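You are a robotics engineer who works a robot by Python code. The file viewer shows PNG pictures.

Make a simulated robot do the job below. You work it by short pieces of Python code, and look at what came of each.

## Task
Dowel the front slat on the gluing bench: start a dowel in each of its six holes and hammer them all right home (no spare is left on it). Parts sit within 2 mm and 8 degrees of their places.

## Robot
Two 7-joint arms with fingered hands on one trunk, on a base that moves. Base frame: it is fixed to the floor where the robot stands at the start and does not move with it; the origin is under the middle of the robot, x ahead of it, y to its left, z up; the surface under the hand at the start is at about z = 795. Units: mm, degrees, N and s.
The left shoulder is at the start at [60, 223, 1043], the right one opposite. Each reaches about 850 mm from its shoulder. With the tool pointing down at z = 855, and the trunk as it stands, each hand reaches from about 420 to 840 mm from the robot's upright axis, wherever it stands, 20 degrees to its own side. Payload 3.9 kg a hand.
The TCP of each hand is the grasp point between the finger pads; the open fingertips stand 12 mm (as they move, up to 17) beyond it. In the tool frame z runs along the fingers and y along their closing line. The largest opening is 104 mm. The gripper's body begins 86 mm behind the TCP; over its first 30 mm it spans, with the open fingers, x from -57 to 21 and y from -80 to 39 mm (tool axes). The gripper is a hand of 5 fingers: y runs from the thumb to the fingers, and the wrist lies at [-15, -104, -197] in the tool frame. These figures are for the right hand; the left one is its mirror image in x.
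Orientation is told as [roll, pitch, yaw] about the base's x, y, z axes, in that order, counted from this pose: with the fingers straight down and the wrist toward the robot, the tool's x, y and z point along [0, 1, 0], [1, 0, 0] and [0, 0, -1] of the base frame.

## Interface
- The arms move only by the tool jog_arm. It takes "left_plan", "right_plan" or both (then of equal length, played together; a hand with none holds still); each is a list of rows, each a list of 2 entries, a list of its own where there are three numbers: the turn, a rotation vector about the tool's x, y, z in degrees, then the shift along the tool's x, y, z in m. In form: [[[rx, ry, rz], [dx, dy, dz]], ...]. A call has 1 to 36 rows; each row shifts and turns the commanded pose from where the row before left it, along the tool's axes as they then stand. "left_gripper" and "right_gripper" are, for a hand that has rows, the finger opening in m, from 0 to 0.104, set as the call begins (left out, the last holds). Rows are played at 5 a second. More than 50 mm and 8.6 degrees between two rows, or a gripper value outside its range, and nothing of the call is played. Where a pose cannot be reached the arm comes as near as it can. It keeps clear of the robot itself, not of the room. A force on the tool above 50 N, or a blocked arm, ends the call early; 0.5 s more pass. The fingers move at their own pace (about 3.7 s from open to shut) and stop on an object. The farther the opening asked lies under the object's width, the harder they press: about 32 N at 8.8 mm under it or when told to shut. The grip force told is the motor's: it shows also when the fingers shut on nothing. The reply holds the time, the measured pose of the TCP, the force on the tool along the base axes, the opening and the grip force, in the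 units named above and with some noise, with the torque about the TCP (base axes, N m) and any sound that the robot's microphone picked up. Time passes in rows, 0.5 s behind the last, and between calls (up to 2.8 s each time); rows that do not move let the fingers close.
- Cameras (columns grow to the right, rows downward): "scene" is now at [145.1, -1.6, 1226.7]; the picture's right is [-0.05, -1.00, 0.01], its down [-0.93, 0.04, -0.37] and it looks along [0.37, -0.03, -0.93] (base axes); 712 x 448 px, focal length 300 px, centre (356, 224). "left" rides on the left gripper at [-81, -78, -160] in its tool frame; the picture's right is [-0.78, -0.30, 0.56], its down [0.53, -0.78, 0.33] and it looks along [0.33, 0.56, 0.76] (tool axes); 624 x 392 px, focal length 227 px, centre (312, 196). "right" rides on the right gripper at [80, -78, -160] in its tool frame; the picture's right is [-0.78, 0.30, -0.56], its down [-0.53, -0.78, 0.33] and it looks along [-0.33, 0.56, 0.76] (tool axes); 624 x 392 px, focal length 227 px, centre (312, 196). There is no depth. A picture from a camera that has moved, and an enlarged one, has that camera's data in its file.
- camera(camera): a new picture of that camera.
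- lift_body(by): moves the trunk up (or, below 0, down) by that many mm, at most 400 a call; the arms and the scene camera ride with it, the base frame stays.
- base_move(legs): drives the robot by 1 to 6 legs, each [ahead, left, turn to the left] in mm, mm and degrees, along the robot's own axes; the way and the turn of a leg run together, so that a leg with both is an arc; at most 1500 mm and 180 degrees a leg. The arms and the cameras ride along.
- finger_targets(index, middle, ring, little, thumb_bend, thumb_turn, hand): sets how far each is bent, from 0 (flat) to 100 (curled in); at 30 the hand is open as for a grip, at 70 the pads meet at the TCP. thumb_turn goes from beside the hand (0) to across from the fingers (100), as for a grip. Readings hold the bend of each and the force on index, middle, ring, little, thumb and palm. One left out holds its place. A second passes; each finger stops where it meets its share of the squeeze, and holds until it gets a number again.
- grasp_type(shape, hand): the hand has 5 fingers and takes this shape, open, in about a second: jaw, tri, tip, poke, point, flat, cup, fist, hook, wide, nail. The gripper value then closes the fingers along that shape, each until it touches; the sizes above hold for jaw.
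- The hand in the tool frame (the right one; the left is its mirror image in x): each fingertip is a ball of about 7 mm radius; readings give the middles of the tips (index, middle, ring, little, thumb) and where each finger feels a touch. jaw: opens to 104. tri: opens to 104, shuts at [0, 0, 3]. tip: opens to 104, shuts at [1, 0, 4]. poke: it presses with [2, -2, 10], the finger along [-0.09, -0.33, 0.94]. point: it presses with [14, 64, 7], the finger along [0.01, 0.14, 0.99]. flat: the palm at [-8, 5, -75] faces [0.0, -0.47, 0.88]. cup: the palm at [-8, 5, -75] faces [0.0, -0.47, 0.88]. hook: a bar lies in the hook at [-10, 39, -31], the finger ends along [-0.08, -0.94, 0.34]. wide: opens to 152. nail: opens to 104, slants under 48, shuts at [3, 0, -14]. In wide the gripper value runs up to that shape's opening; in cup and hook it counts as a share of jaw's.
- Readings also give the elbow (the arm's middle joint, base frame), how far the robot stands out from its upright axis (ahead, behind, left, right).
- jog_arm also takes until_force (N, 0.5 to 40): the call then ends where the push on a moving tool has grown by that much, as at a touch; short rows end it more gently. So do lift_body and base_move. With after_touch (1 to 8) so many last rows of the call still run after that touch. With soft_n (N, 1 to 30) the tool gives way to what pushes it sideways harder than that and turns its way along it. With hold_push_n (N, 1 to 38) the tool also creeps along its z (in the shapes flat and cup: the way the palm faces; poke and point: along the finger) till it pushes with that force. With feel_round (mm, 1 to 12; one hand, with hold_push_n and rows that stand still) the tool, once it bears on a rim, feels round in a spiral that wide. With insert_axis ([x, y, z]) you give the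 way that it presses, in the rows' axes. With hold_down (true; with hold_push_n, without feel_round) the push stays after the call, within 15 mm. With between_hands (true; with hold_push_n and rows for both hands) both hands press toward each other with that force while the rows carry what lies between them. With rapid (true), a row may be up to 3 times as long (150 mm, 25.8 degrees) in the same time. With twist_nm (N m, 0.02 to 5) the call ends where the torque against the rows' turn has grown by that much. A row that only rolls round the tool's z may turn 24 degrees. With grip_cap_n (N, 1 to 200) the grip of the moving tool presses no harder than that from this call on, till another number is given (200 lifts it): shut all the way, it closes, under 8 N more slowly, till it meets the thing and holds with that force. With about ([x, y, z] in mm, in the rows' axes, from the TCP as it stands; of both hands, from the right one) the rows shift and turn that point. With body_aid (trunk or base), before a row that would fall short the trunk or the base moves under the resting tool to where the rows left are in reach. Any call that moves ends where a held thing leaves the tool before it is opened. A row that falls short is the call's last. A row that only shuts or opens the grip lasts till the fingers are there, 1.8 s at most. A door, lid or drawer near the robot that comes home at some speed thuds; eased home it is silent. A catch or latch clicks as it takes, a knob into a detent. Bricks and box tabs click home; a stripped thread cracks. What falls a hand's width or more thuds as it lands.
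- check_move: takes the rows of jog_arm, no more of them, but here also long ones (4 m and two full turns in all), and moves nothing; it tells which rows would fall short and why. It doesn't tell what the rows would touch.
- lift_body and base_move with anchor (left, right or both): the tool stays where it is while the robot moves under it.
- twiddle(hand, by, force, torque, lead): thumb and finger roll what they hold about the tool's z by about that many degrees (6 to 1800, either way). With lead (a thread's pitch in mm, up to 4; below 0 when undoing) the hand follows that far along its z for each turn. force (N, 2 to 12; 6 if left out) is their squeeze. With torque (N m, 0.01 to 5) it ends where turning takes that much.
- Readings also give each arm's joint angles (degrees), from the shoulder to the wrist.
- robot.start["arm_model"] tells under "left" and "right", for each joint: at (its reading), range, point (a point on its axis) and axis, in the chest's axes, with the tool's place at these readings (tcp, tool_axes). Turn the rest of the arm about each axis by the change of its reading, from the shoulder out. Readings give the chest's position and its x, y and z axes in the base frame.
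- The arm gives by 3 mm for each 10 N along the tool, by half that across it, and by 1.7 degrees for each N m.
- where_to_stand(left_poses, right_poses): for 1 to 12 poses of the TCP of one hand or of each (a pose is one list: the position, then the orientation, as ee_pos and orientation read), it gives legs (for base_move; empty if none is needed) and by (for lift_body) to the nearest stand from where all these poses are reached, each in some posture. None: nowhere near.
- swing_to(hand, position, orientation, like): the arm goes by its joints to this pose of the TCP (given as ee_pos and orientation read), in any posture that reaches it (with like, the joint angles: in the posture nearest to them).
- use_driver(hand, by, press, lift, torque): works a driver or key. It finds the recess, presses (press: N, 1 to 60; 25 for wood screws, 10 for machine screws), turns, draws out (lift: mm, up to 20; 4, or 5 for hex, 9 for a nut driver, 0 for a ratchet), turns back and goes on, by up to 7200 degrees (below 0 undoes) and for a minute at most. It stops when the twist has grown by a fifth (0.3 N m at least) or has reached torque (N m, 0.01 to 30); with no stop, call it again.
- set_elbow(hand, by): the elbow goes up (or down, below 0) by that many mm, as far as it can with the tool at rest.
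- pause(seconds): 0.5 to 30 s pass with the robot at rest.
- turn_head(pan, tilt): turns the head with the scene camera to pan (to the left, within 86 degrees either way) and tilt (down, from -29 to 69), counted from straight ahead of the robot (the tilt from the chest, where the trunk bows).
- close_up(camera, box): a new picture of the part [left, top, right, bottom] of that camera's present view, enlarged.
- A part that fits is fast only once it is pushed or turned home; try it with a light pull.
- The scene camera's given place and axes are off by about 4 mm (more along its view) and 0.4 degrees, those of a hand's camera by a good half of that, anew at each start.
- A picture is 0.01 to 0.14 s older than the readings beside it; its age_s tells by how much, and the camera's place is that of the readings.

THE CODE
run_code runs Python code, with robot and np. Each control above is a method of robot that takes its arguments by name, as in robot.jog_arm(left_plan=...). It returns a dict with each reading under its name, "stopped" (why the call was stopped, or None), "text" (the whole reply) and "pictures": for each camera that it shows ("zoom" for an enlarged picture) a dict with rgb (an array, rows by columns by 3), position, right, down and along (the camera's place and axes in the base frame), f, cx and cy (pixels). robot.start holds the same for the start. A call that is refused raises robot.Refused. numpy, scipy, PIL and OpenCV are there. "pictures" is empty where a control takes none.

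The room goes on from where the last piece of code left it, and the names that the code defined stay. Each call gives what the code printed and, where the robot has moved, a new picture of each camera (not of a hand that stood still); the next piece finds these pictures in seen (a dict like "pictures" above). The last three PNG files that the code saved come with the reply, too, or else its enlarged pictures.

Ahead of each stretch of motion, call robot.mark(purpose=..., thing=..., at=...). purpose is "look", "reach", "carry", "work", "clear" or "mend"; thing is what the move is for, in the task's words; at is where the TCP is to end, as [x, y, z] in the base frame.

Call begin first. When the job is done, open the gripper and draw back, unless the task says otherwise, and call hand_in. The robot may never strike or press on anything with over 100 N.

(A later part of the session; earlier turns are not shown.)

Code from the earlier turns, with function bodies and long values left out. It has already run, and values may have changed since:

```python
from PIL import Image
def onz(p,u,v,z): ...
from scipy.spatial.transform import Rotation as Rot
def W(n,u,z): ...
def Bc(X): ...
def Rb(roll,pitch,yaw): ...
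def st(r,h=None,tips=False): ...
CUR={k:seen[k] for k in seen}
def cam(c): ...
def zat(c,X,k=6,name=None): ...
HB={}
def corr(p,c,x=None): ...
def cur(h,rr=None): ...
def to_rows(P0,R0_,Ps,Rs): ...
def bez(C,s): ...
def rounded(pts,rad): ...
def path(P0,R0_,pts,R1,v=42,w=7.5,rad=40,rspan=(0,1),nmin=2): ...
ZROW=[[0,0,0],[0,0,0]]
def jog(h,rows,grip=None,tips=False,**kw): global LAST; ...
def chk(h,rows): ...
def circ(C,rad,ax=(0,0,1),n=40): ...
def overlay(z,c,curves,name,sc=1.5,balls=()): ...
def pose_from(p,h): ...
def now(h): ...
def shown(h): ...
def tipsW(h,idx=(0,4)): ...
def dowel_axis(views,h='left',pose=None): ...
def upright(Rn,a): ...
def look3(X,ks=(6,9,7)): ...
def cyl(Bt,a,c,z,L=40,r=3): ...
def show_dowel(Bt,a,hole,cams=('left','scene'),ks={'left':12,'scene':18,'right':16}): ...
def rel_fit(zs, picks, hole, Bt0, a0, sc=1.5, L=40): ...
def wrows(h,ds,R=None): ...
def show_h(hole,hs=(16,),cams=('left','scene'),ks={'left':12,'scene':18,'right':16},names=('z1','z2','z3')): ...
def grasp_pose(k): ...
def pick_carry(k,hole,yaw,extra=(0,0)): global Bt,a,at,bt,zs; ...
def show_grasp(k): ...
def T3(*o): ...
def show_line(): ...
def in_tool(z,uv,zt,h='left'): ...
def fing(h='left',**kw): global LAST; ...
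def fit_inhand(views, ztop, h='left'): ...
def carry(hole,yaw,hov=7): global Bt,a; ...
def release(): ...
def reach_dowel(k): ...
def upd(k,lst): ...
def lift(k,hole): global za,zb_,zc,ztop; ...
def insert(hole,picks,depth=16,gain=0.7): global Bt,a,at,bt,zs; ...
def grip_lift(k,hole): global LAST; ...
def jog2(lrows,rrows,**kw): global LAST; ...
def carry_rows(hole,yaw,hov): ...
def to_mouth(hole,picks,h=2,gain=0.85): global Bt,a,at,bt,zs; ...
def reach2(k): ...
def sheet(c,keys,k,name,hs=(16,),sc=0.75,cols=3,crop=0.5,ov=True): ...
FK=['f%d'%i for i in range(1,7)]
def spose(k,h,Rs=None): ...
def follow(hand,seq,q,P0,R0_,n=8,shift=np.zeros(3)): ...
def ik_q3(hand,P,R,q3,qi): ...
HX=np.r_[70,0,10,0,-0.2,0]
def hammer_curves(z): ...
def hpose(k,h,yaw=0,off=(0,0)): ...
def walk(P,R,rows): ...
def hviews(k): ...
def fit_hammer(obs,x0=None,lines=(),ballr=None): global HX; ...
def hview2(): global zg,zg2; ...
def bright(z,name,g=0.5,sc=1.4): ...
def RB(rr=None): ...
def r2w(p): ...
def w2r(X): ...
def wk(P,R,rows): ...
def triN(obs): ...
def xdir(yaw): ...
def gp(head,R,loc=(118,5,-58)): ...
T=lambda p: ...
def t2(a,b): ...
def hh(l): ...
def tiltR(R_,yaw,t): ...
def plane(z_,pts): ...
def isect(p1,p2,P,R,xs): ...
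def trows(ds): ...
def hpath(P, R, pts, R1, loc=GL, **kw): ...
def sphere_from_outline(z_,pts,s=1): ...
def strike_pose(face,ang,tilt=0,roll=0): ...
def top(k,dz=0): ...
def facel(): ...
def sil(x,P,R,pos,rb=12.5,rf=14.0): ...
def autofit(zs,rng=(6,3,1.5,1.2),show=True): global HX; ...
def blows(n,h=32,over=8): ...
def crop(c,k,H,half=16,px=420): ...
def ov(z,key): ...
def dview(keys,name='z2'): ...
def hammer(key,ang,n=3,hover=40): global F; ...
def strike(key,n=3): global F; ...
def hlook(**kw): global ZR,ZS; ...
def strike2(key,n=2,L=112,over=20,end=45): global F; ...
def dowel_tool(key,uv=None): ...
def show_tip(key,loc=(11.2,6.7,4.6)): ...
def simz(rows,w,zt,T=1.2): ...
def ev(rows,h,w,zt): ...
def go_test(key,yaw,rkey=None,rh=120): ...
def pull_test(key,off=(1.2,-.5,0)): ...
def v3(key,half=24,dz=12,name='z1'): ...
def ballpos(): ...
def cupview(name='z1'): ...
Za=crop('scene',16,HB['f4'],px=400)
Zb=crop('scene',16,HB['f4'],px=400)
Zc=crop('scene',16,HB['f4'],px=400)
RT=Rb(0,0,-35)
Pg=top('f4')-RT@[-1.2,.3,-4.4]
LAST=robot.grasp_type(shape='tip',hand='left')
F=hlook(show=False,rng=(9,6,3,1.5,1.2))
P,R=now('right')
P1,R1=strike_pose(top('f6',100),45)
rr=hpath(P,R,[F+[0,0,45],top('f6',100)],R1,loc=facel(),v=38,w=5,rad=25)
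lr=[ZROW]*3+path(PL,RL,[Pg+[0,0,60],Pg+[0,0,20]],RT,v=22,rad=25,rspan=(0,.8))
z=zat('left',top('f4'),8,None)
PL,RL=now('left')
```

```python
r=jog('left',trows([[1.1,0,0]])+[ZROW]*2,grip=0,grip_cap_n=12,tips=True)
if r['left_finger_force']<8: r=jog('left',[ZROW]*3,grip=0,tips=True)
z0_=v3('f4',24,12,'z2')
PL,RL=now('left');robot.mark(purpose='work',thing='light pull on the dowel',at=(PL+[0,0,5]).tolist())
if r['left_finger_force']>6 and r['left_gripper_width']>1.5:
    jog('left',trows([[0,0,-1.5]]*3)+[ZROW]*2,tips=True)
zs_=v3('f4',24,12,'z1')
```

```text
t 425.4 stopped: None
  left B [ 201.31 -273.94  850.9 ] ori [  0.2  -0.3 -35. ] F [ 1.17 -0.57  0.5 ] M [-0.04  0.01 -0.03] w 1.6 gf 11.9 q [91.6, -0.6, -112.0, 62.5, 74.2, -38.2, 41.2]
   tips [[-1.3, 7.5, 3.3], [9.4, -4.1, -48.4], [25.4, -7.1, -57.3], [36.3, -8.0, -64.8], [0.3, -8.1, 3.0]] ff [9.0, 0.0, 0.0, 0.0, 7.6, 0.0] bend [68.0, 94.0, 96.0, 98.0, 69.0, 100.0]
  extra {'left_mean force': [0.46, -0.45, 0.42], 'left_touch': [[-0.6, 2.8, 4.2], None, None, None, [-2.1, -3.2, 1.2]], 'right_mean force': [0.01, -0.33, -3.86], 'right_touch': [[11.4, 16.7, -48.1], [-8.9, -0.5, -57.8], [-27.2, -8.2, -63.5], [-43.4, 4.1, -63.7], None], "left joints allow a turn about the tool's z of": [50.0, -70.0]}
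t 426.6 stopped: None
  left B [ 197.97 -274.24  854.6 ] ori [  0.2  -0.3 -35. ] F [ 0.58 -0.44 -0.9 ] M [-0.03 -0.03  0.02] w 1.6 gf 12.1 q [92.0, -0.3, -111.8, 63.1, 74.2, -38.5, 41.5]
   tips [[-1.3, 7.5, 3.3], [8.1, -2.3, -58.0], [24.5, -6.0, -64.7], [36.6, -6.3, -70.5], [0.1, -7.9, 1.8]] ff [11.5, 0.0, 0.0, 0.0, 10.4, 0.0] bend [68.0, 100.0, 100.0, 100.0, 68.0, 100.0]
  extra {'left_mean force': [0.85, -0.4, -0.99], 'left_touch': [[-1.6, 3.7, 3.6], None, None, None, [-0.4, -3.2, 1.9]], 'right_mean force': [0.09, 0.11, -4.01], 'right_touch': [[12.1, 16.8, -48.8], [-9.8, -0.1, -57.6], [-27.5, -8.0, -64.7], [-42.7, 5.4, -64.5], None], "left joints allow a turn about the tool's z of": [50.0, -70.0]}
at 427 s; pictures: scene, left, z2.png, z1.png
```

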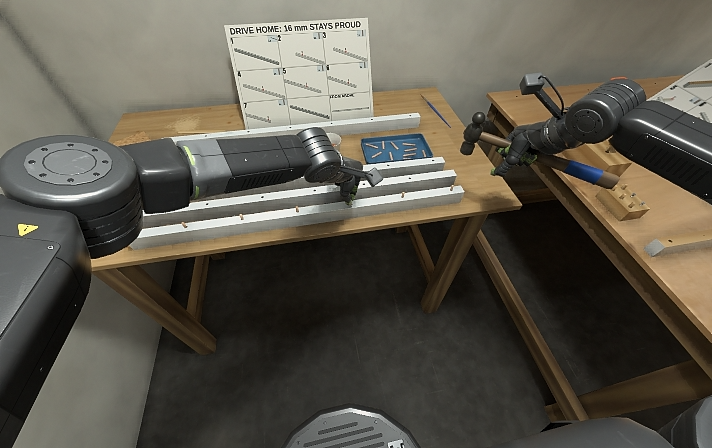

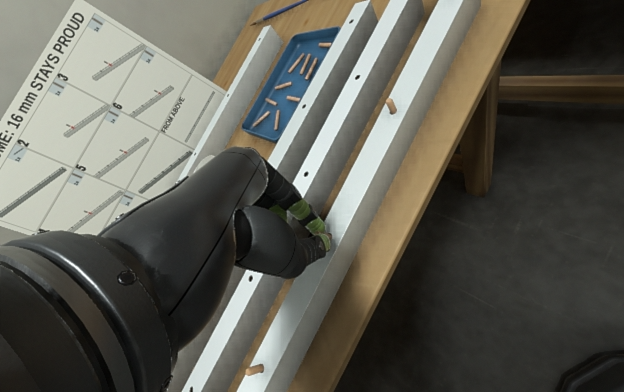

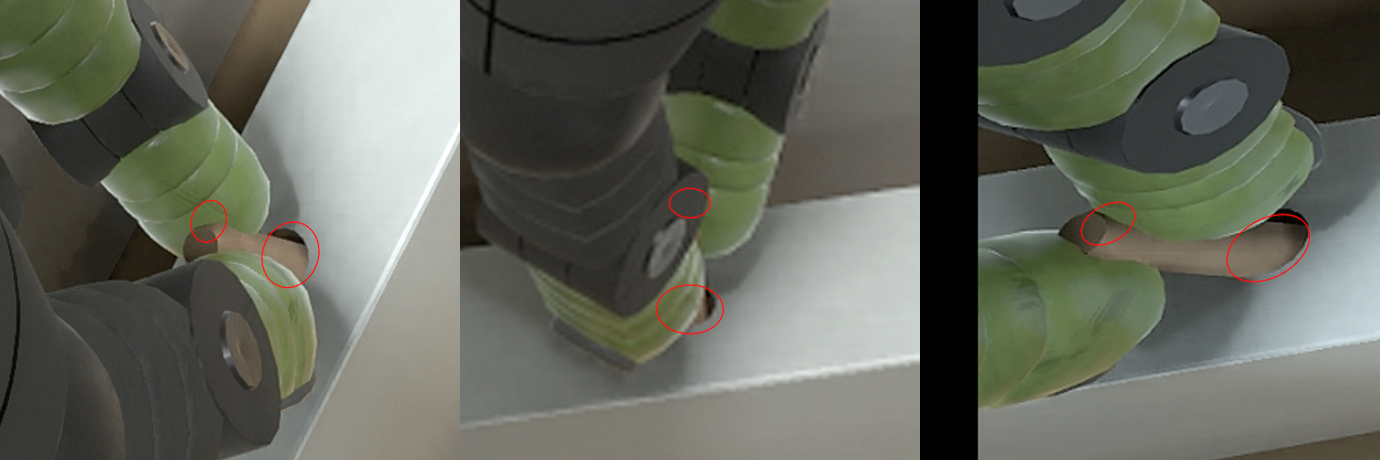

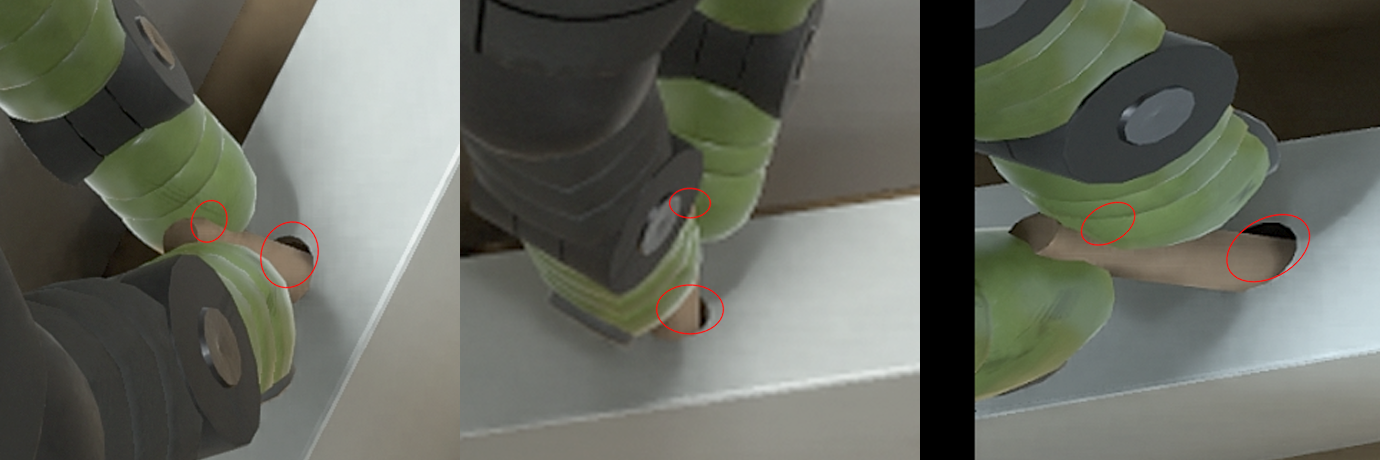

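```python
PL,RL=now('left');robot.mark(purpose='work',thing='lift the dowel clear and press it home again',at=(PL+[0,0,40]).tolist())
jog('left',wrows('left',[W(1.5,-.6,1),W(.5,-.4,4),[0,0,6],[0,0,8],[0,0,9],[0,0,8],[0,0,4]])+[ZROW],tips=True)
print(dowel_tool('f4')); zs_=v3('f4',40,30,'z1')
```

```text
t 428.5 stopped: None
  left B [ 203.34 -275.6   894.4 ] ori [  0.2  -0.3 -35. ] F [ 0.21 -0.3  -0.8 ] M [ 0.01 -0.01  0.  ] w 1.6 gf 12.0 q [96.0, 0.2, -110.0, 64.3, 78.3, -41.5, 39.2]
   tips [[-1.3, 7.5, 3.3], [8.1, -2.2, -59.4], [25.8, -3.7, -65.6], [37.7, -4.9, -70.7], [0.1, -7.9, 1.8]] ff [11.3, 0.0, 0.0, 0.0, 11.2, 0.1] bend [69.0, 100.0, 100.0, 100.0, 68.0, 100.0]
  extra {'left_touch': [[-0.9, 2.6, 3.9], None, None, None, [-0.7, -3.2, 2.3]], 'right_touch': [[11.6, 16.6, -49.2], [-9.2, -0.7, -58.2], [-27.1, -8.5, -63.9], [-43.3, 5.2, -64.5], None], "left joints allow a turn about the tool's z of": [50.0, -70.0]}
[-2.01 -1.7  41.35]
at 429 s; pictures: scene, left, z1.png
```

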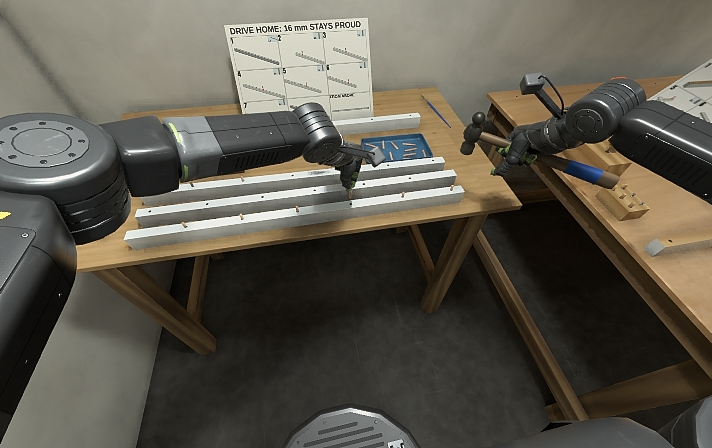

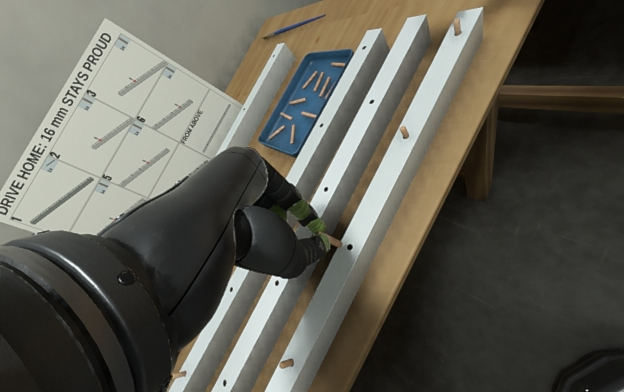

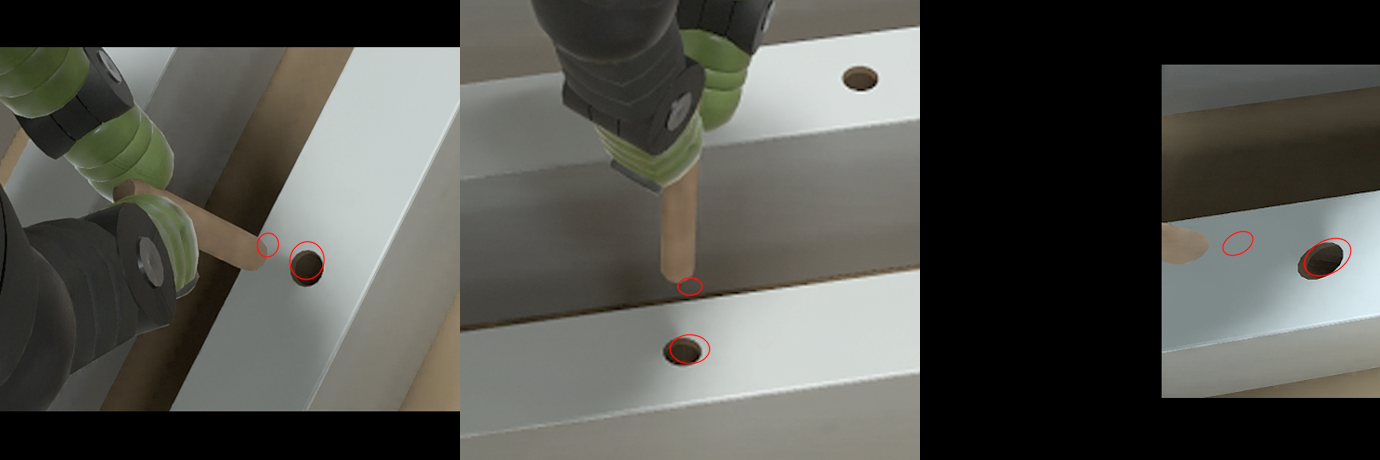

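```python
PL,RL=now('left');bt=np.array([-.7,-2,37.]);at=np.array([0,-.05,1.]);at/=np.linalg.norm(at)
Bt2,a2=rel_fit(zs_,[((124,193),(255,255),(307,268)),(None,(217,274),(222,352)),(None,(274,247),(400,261))],HB['f4'],PL+RL@bt,RL@at,sc=1)
bt=RL.T@(Bt2-PL);at=RL.T@a2
R2=Rot.from_rotvec(np.cross(a2,[0,0,-1.])).as_matrix()@RL
jog('left',path(PL,RL,[HB['f4']+[0,0,3]-R2@bt],R2,v=6,w=2))
zs_=v3('f4',30,14,'z1')
```

```text
tip-hole [-0.5   1.08 20.59] lean deg (n,u) [-3.6   1.62] res [ 0.28 -0.35 -0.05  0.01 -0.51 -0.08  0.02  0.06 -0.35 -0.21  0.09 -0.11 -0.27  0.09] sd [0.12 0.15 0.18 0.4  0.35]
t 430.2 stopped: None
  left B [ 200.5  -274.91  876.9 ] ori [  0.7  -4.  -34.8] F [0.7  1.23 0.4 ] M [ 0.02 -0.02  0.04] w 1.0 gf 11.9 q [94.7, 1.5, -112.1, 68.2, 68.5, -37.6, 48.4]
  extra {'left_touch': [[-1.1, 1.9, 3.7], None, None, None, [-0.7, -3.4, 2.4]], 'right_touch': [[11.9, 17.1, -49.1], [-8.5, -0.9, -57.5], [-27.0, -8.0, -63.8], [-42.6, 4.5, -64.1], None], "left joints allow a turn about the tool's z of": [10.0, -80.0]}
at 430 s; pictures: scene, left, z1.png
```

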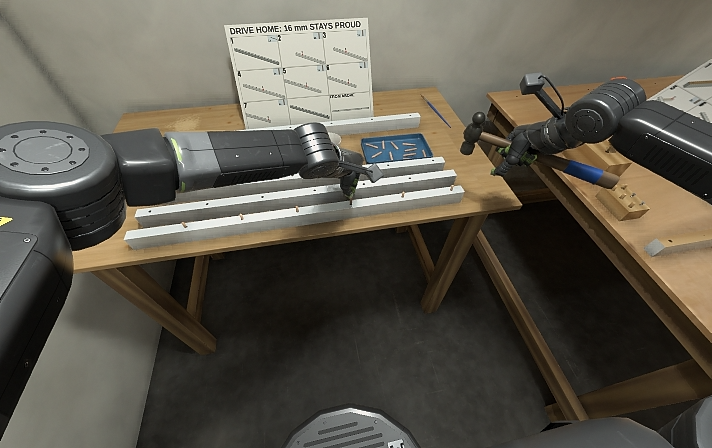

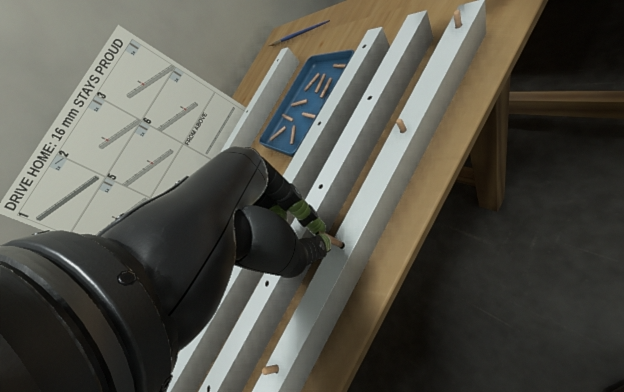

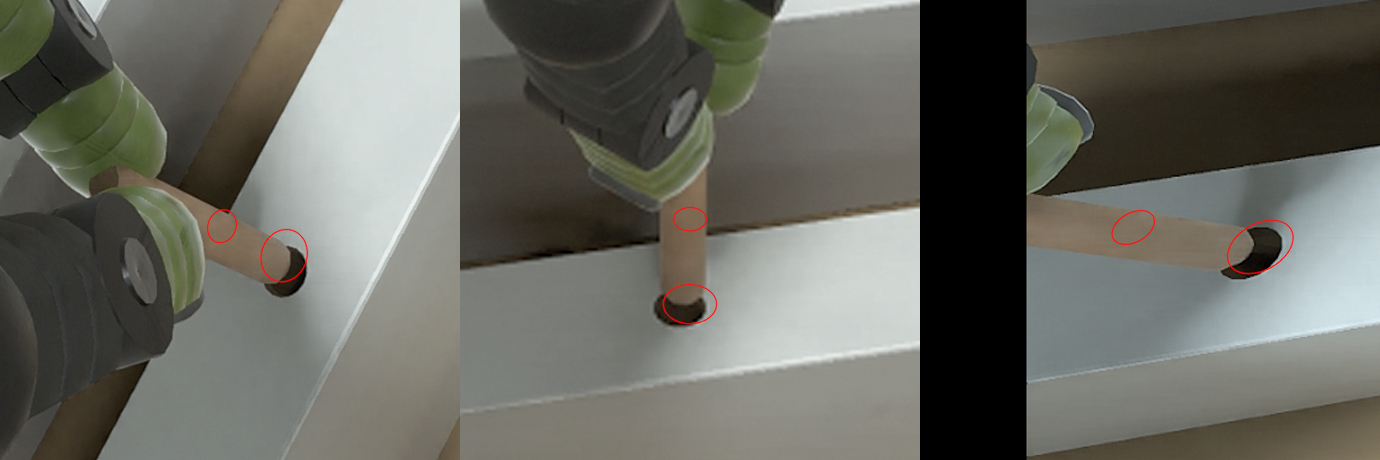

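```python
jog('left',wrows('left',[[0,0,-1.5]]*4+[[0,0,-2]]*16),until_force=10,tips=True)
print(dowel_tool('f4'));zs_=v3('f4',30,14,'z1')
```

```text
t 434.8 stopped: stopped in row 20 (left hand): the force on the tool changed by as much as was asked; the commanded pose now lies on the row's line, as far along as the tool got
  left B [ 200.87 -275.06  849.9 ] ori [  0.6  -4.  -34.7] F [-0.36  0.46  3.2 ] M [0.01 0.04 0.03] w 1.1 gf 12.0 q [91.6, 0.3, -113.5, 65.4, 66.2, -35.3, 49.3]
   tips [[-1.1, 6.2, 4.8], [8.1, -2.2, -59.4], [25.8, -3.7, -65.6], [37.7, -4.9, -70.7], [0.9, -8.6, 2.9]] ff [11.4, 0.1, 0.0, 0.1, 11.8, 0.0] bend [69.0, 100.0, 100.0, 100.0, 69.0, 100.0]
  extra {'left_touch': [[-0.5, 1.6, 3.9], None, None, None, [-0.7, -4.0, 3.2]], 'right_touch': [[11.7, 17.1, -48.9], [-9.5, -0.7, -58.1], [-26.6, -7.6, -64.7], [-42.7, 4.8, -63.8], None], "left joints allow a turn about the tool's z of": [10.0, -70.0], 'stopped in row 20 (left hand)': "the force on the tool changed by as much as was asked; the commanded pose now lies on the row's line, as far along as the tool got"}
[-0.27 -1.25 -4.07]
at 435 s; pictures: scene, left, z1.png
```

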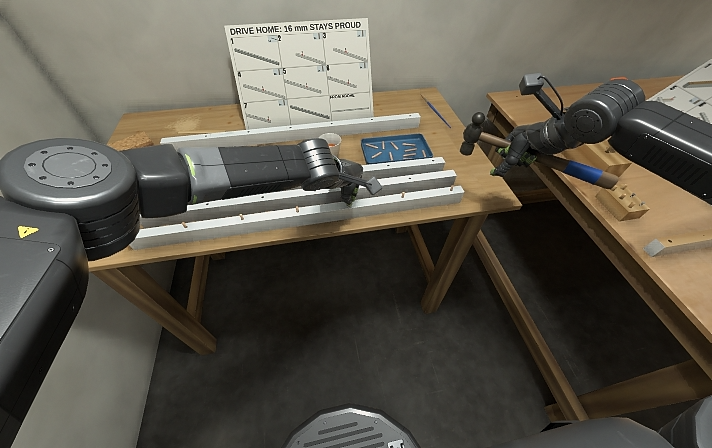

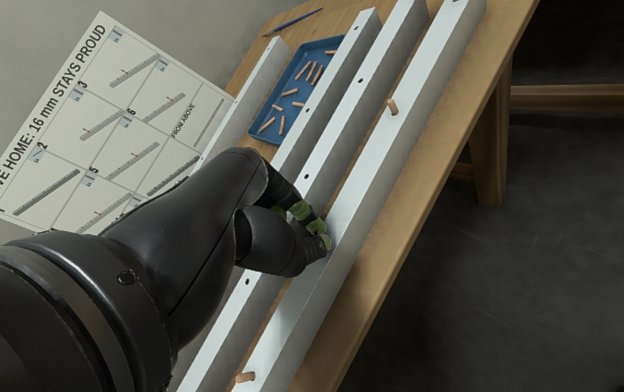

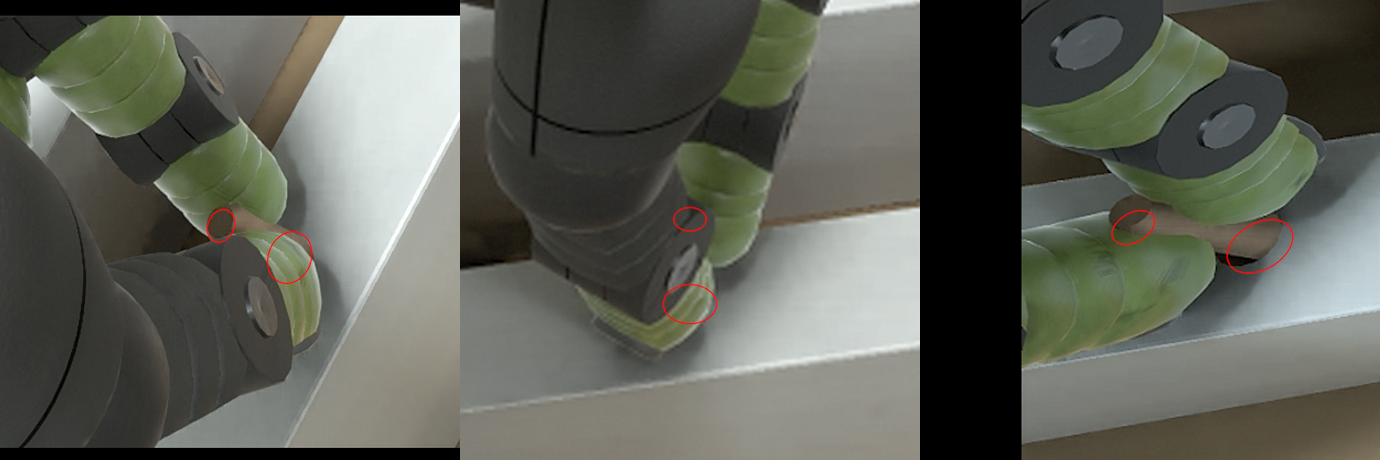

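```python
jog('left',wrows('left',[W(-.7,0,2),W(-.3,0,2),[0,0,2],[0,0,1.5]])+[ZROW]*3,tips=True)
print(dowel_tool('f4'));zs_=v3('f4',30,14,'z1')
```

```text
t 436.3 stopped: None
  left B [ 198.99 -274.64  852.2 ] ori [  0.7  -3.9 -34.9] F [ 0.45  0.04 -0.2 ] M [-0.01 -0.04 -0.04] w 1.0 gf 12.1 q [92.3, 0.9, -113.3, 67.0, 65.8, -36.0, 50.1]
   tips [[-3.9, 5.6, 3.9], [8.1, -2.2, -59.4], [25.8, -3.7, -65.6], [37.7, -4.9, -70.7], [-0.8, -8.1, 2.9]] ff [11.7, 0.1, 0.0, 0.0, 11.1, 0.0] bend [70.0, 100.0, 100.0, 100.0, 69.0, 100.0]
  extra {'left_mean force': [0.66, 0.03, 0.03], 'left_touch': [[-3.2, 1.0, 3.9], None, None, None, [-1.3, -3.7, 2.9]], 'right_mean force': [0.04, 0.16, -4.22], 'right_touch': [[12.2, 16.7, -49.5], [-9.3, -1.2, -58.2], [-27.2, -8.5, -64.0], [-43.5, 5.8, -63.7], None], "left joints allow a turn about the tool's z of": [10.0, -70.0]}
[-0.82  1.4   1.72]
at 436 s; pictures: scene, left, z1.png
```

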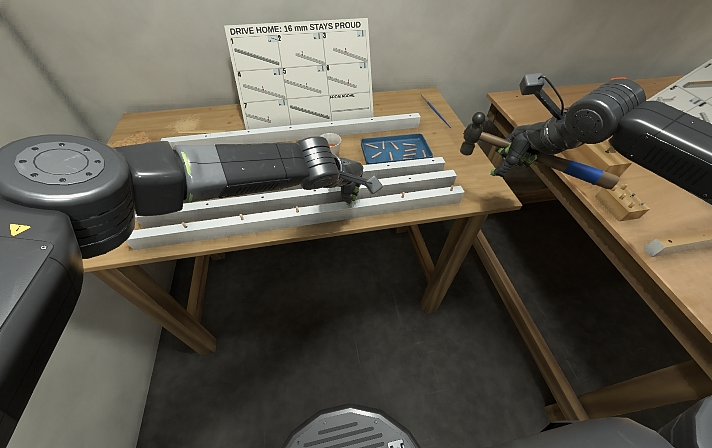

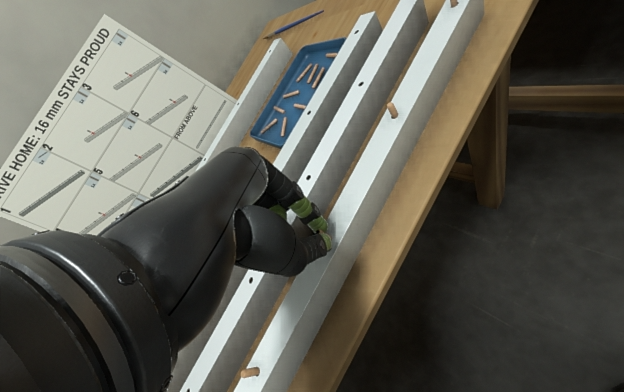

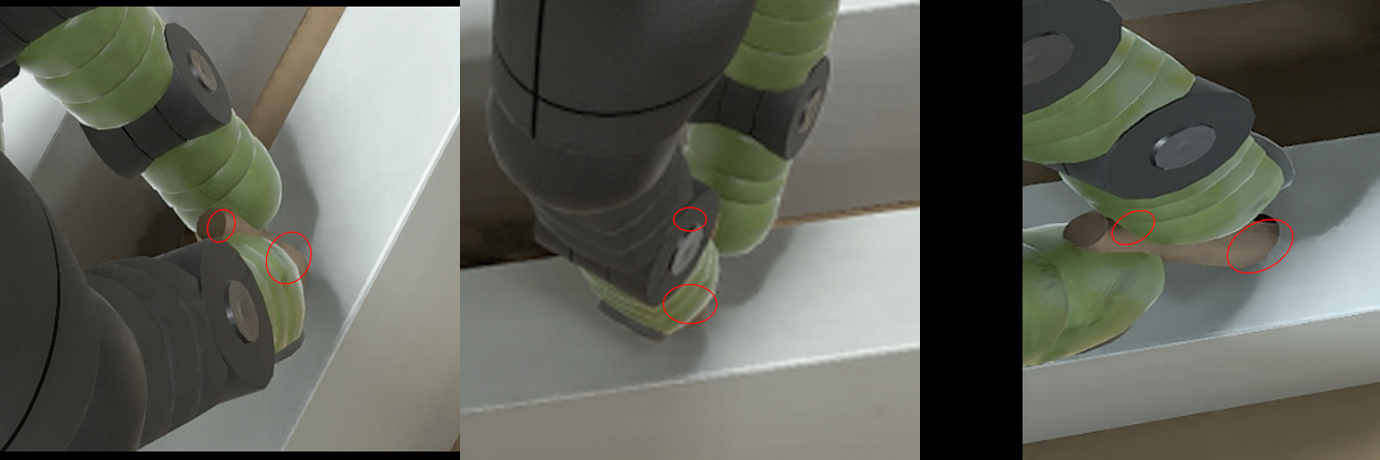

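```python
cam('right');cam('scene');cam('left')
ims=[]
q=corr(CUR['right'],'right')
for uv in [(189,124),(155,119)]:
    X=onz(q,*uv,800);ims.append(np.asarray(crop('right',12,X-[0,0,8],half=12,px=350)['rgb']))
ims.append(np.asarray(crop('right',12,HB['f5'],half=12,px=350)['rgb']));ims.append(np.asarray(crop('right',12,HB['f6'],half=12,px=350)['rgb']))
q=corr(CUR['left'],'left');row2=[]
for uv in [(281,133),(262,128)]:
    X=onz(q,*uv,800);row2.append(np.asarray(crop('left',12,X-[0,0,8],half=12,px=350)['rgb']))
row2.append(np.asarray(crop('left',9,HB['f5'],half=12,px=350)['rgb']));row2.append(np.asarray(crop('left',7,HB['t2'],half=12,px=350)['rgb']))
Image.fromarray(np.vstack([np.hstack(ims),(255*(np.hstack(row2)/255.)**.7).astype('uint8')])).save('z1.png')
z=zat('right',(535,228),6,'z2')
```

```text
at 436 s; pictures: z1.png, z2.png
```

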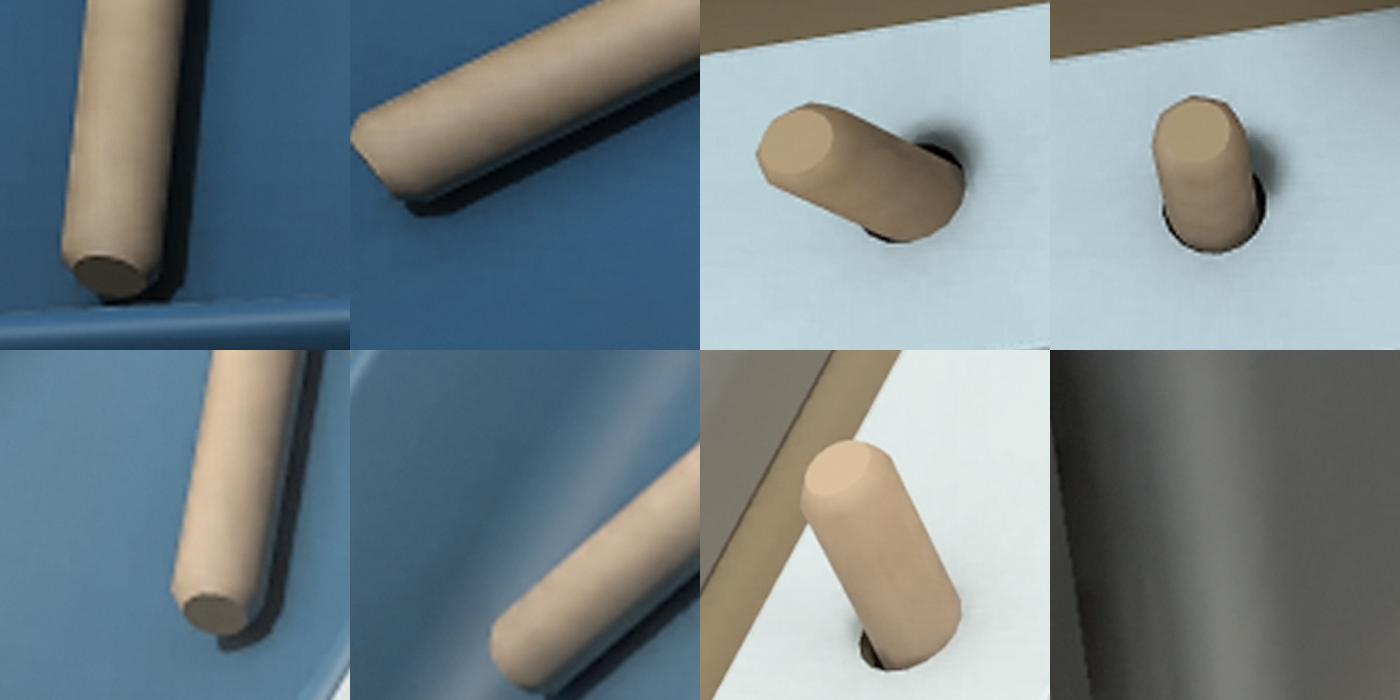

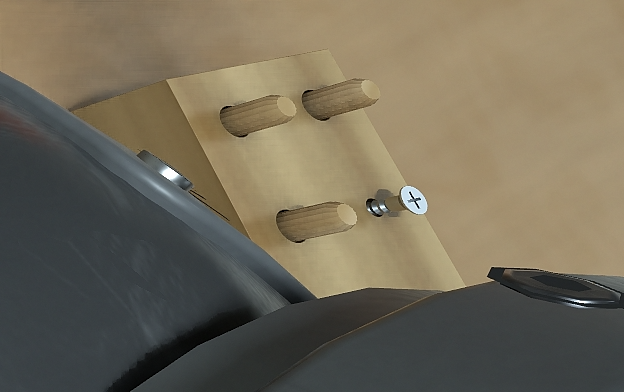

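```python
jog('left',wrows('left',[[0,0,-2],[0,0,-1.5]]))
jog('left',[ZROW]*2,grip=18,tips=True)
PL,RL=now('left');LP=W(40,290,1010);robot.mark(purpose='clear',thing='dowel in the front slat',at=LP.tolist())
lr=path(PL,RL,[PL+[0,0,70],LP],Rb(0,-10,5),v=40,rad=35,rspan=(.1,1))
USE_SCENE=True;F=hlook(show=False)
def swing_dir(ang,sl=14):
    x=W(np.cos(np.radians(ang)),np.sin(np.radians(ang)),0);return -np.sin(np.radians(sl))*x-np.array([0,0,np.cos(np.radians(sl))])
ANG=38;HH=172
P,R=now('right');S0=top('f6')-swing_dir(ANG)*HH;P1,R1=strike_pose(S0,ANG)
rr=hpath(P,R,[S0],R1,loc=facel(),v=12,w=3)
jog2(lr,rr);print(Bc(LAST['left_elbow']),Bc(LAST['right_elbow']),LAST['stands out'])
F=hlook();print(Bc(S0));zz=sheet('scene',FK,28,'z2',sc=1.0)
```

```text
t 437.2 stopped: None
  left B [ 199.64 -275.44  851.7 ] ori [  0.7  -3.9 -34.9] F [1.03 0.99 1.6 ] M [-0.01  0.   -0.03] w 1.4 gf 11.8 q [92.0, 0.8, -113.3, 66.6, 65.6, -35.8, 50.1]
  extra {'left_touch': [[-2.3, 1.8, 4.0], None, None, None, [-1.8, -3.1, 3.8]], 'right_touch': [[12.4, 17.0, -48.8], [-9.1, -0.9, -58.1], [-27.1, -8.9, -63.8], [-42.7, 5.1, -63.8], None], "left joints allow a turn about the tool's z of": [10.0, -70.0]}
t 439.1 stopped: None
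  left B [ 199.33 -275.42  851.3 ] ori [  0.7  -3.9 -34.9] F [ 0.32 -0.56 -0.5 ] M [-0.03  0.01 -0.01] w 16.3 gf 0.1 q [91.9, 0.8, -113.3, 66.7, 65.6, -35.8, 50.1]
   tips [[0.0, 15.3, 4.8], [7.9, -4.3, -48.4], [24.6, -7.1, -55.5], [35.9, -9.2, -62.8], [0.3, -17.3, 3.2]] ff [0.1, 0.0, 0.0, 0.1, 0.0, 0.0] bend [62.0, 94.0, 95.0, 97.0, 63.0, 100.0]
  extra {'left_mean force': [0.1, 0.28, 0.34], 'right_mean force': [0.1, 0.05, -4.13], 'right_touch': [[11.7, 16.5, -48.6], [-8.9, -1.6, -57.7], [-26.5, -8.3, -62.9], [-43.3, 5.6, -64.1], None], "left joints allow a turn about the tool's z of": [10.0, -70.0]}
head [ 78.5   23.62 -29.12] face world [ 203.27 -538.29  955.54] face dir [ 0.04 -0.01 -1.  ] handle [0.69 0.72 0.02] rms 0.41
t 444.0 stopped: None
  left B [  39.48  290.12 1010.  ] ori [  0.  -10.2   4.8] F [ 0.15 -0.17  0.1 ] M [0.04 0.01 0.  ] w 16.3 gf 0.0 q [128.4, 97.4, -118.1, 118.9, 66.7, -56.7, 31.8]
   tips [[0.0, 15.3, 4.8], [7.9, -4.3, -48.4], [25.2, -6.4, -54.8], [35.9, -9.2, -62.8], [0.3, -17.3, 3.2]] ff [0.1, 0.0, 0.0, 0.1, 0.0, 0.1] bend [62.0, 93.0, 95.0, 97.0, 63.0, 100.0]
  right B [ 168.2  -535.61 1018.7 ] ori [ 22.6  12.  -39.5] F [-0.47  0.18 -4.1 ] M [-0.03  0.2   0.04] w 39.6 gf 13.4 q [86.0, 67.9, -72.4, 95.4, 71.3, -74.2, 77.8]
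   tips [[4.7, -5.1, -58.0], [-9.1, -5.8, -57.0], [-25.5, -9.5, -64.5], [-33.5, -16.9, -70.0], [-0.7, -20.5, -6.7]] ff [11.2, 2.6, 6.7, 1.6, 0.0, 4.5] bend [100.0, 99.0, 100.0, 100.0, 50.0, 100.0]
  extra {'right_touch': [[12.3, 16.5, -49.4], [-9.3, -0.7, -58.2], [-27.3, -7.6, -64.0], [-42.5, 5.8, -64.5], None], "left joints allow a turn about the tool's z of": [190.0, -140.0], "right joints allow a turn about the tool's z of": [110.0, -140.0]}
[-386.43  383.51 1143.6 ] [-211.05 -683.94 1154.5 ] [580.0, 379.0, 615.0, 588.0]
head [ 78.53  22.75 -30.49] face world [ 234.73 -510.43 1019.29] face dir [ 0.01 -0.   -1.  ] handle [0.78 0.62 0.  ] rms 0.36
[ 236.06 -511.66 1019.19]
at 444 s; pictures: scene, right, left, z1.png, z2.png
```

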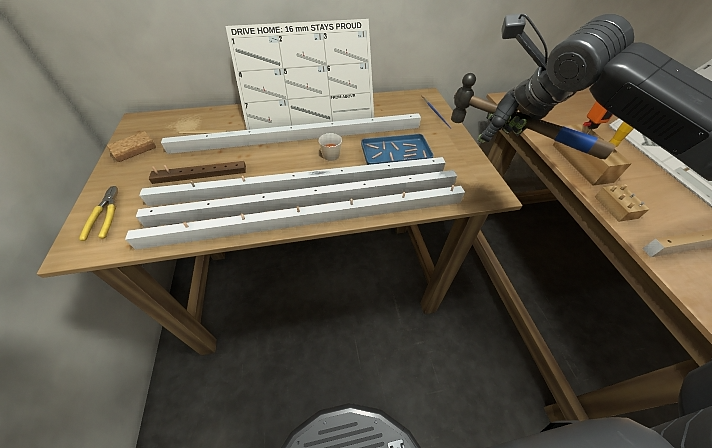

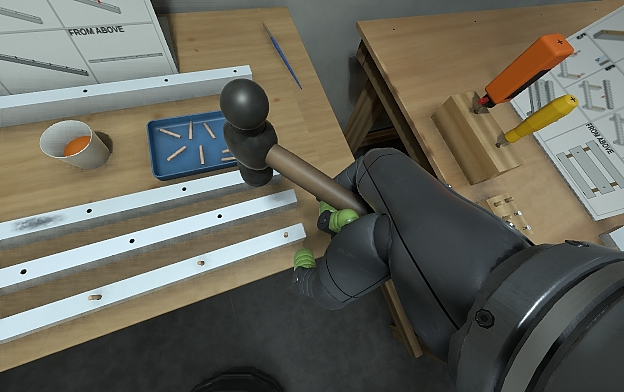

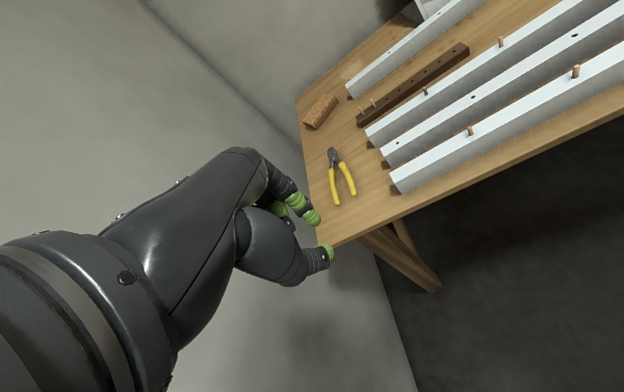

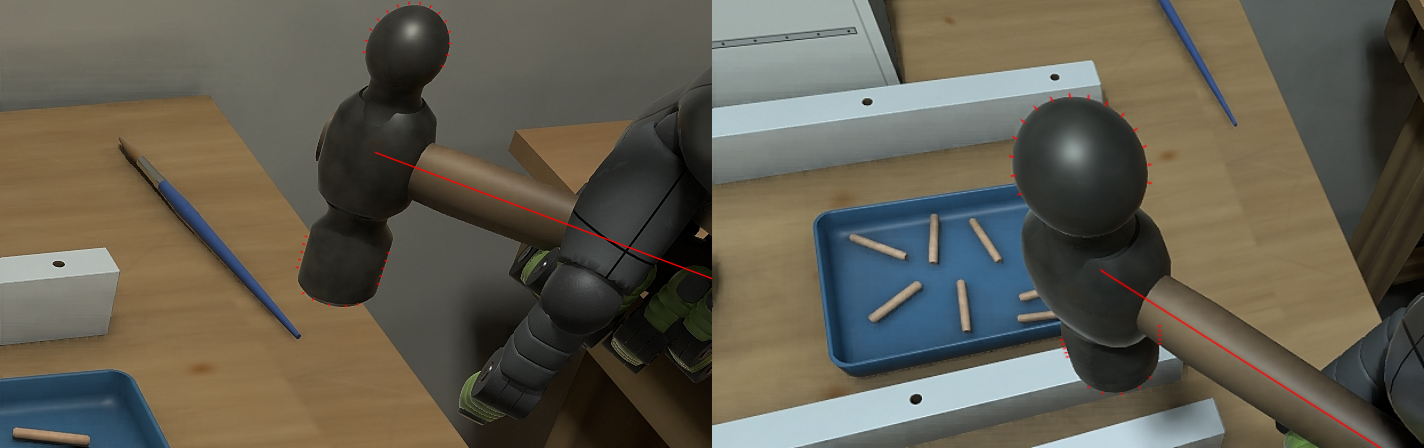

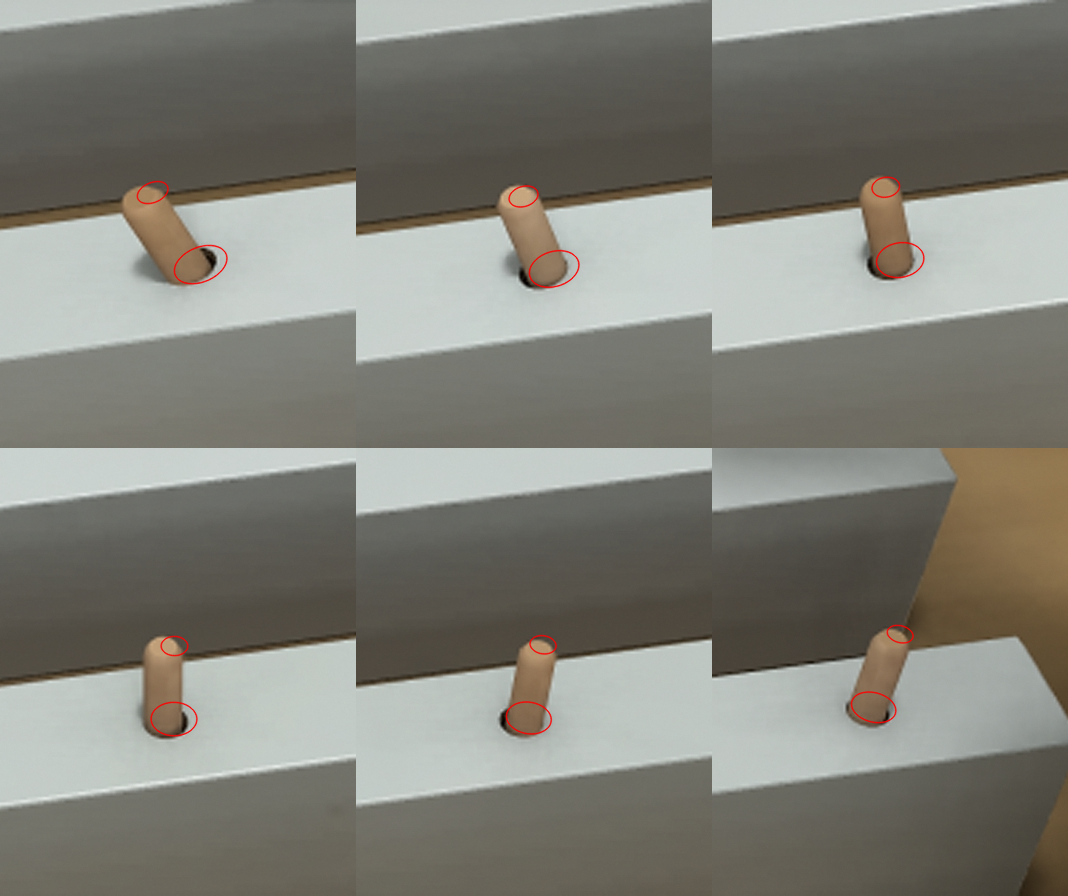

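```python
for k in FK: HB[k]=HB[k]+W(-.3,1.1,0)
USE_SCENE=False;HX[:3]+=[.6,2.7,3.2];F=hlook(show=False)
def swing(key,n=1):
    global F
    dv=swing_dir(ANG);S0=top(key)-dv*HH;d=S0-F;assert np.linalg.norm(d)<15,d
    P,R=now('right');robot.mark(purpose='work',thing='hammer the dowel home',at=(P+d).tolist())
    ds=[d] if np.linalg.norm(d)>5 else []
    for i in range(n): ds+=[dv*100+(d if i==0 and not ds else 0),dv*149,-dv*149,-dv*70,-dv*30,[0,0,0]]
    rows=wrows('right',ds);c=robot.check_move(right_plan=rows)['text'];assert c.startswith('every row'),c
    jog('right',rows,rapid=True,tips=True);F=hlook(rng=(9,6,3,1.5,1.2))
B6=crop('scene',16,HB['f6'],px=360)
swing('f6');A6=crop('scene',16,HB['f6'],px=360)
Image.fromarray(np.hstack([ov(B6,'f6'),ov(A6,'f6'),ov(crop('right',9,HB['f6'],px=360),'f6')])).save('z2.png')
```

```text
head [ 79.    24.47 -28.51] face world [ 235.8  -510.01 1017.32] face dir [-0.01  0.   -1.  ] handle [ 0.78  0.63 -0.01] rms 0.45
t 445.6 stopped: None
  right B [ 169.03 -534.87 1019.9 ] ori [ 22.8  12.3 -39.9] F [-0.13 -0.59 -4.5 ] M [-0.01  0.17 -0.02] w 39.7 gf 16.3 q [86.1, 67.5, -72.4, 94.8, 71.4, -74.4, 78.0]
   tips [[4.7, -5.1, -58.0], [-9.0, -6.3, -55.1], [-25.1, -9.3, -65.9], [-33.7, -17.1, -71.6], [-0.7, -20.5, -6.7]] ff [12.2, 4.1, 8.8, 1.2, 0.0, 6.4] bend [100.0, 99.0, 100.0, 100.0, 50.0, 100.0]
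  extra {'right_touch': [[12.1, 17.3, -49.3], [-8.4, -1.1, -57.6], [-27.0, -8.2, -65.8], [-42.7, 4.3, -66.5], None], "right joints allow a turn about the tool's z of": [110.0, -140.0]}
head [ 72.37  24.4  -29.27] face world [ 233.18 -518.01 1016.25] face dir [-0.   -0.02 -1.  ] handle [ 0.79  0.62 -0.02] rms 0.54
at 446 s; pictures: scene, z1.png, z2.png
```

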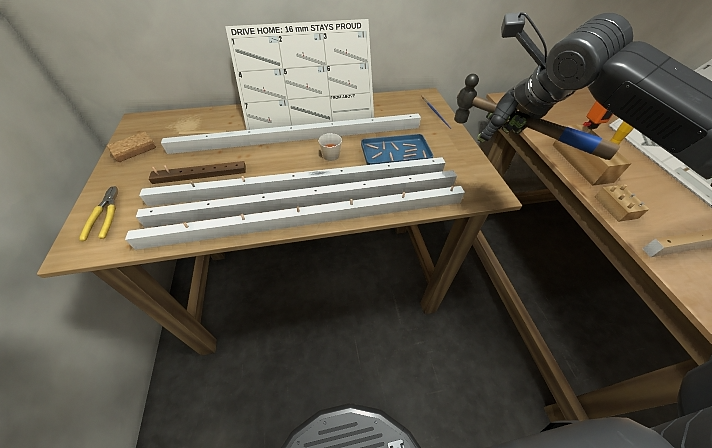

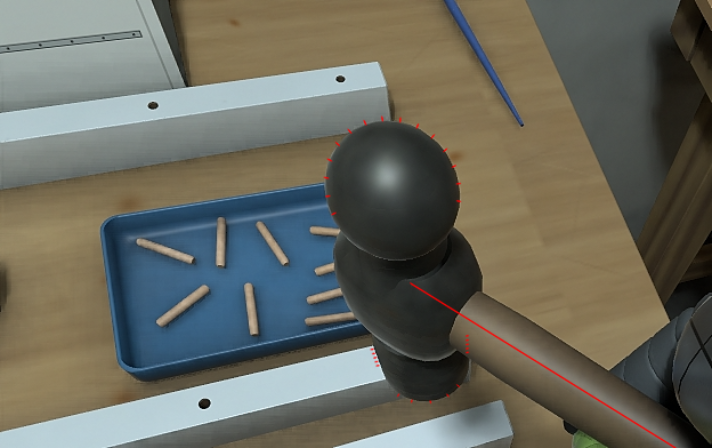

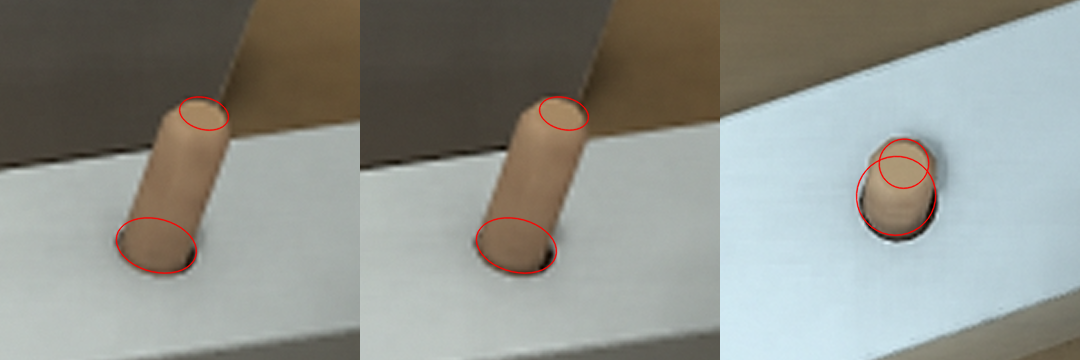

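```python
import inspect
zz=sheet('scene',FK,28,'z2',sc=1.0)
Image.fromarray(CUR['scene']['rgb']).resize((1424,896)).save('s0.png')
```

```text
at 446 s; pictures: z2.png, s0.png
```

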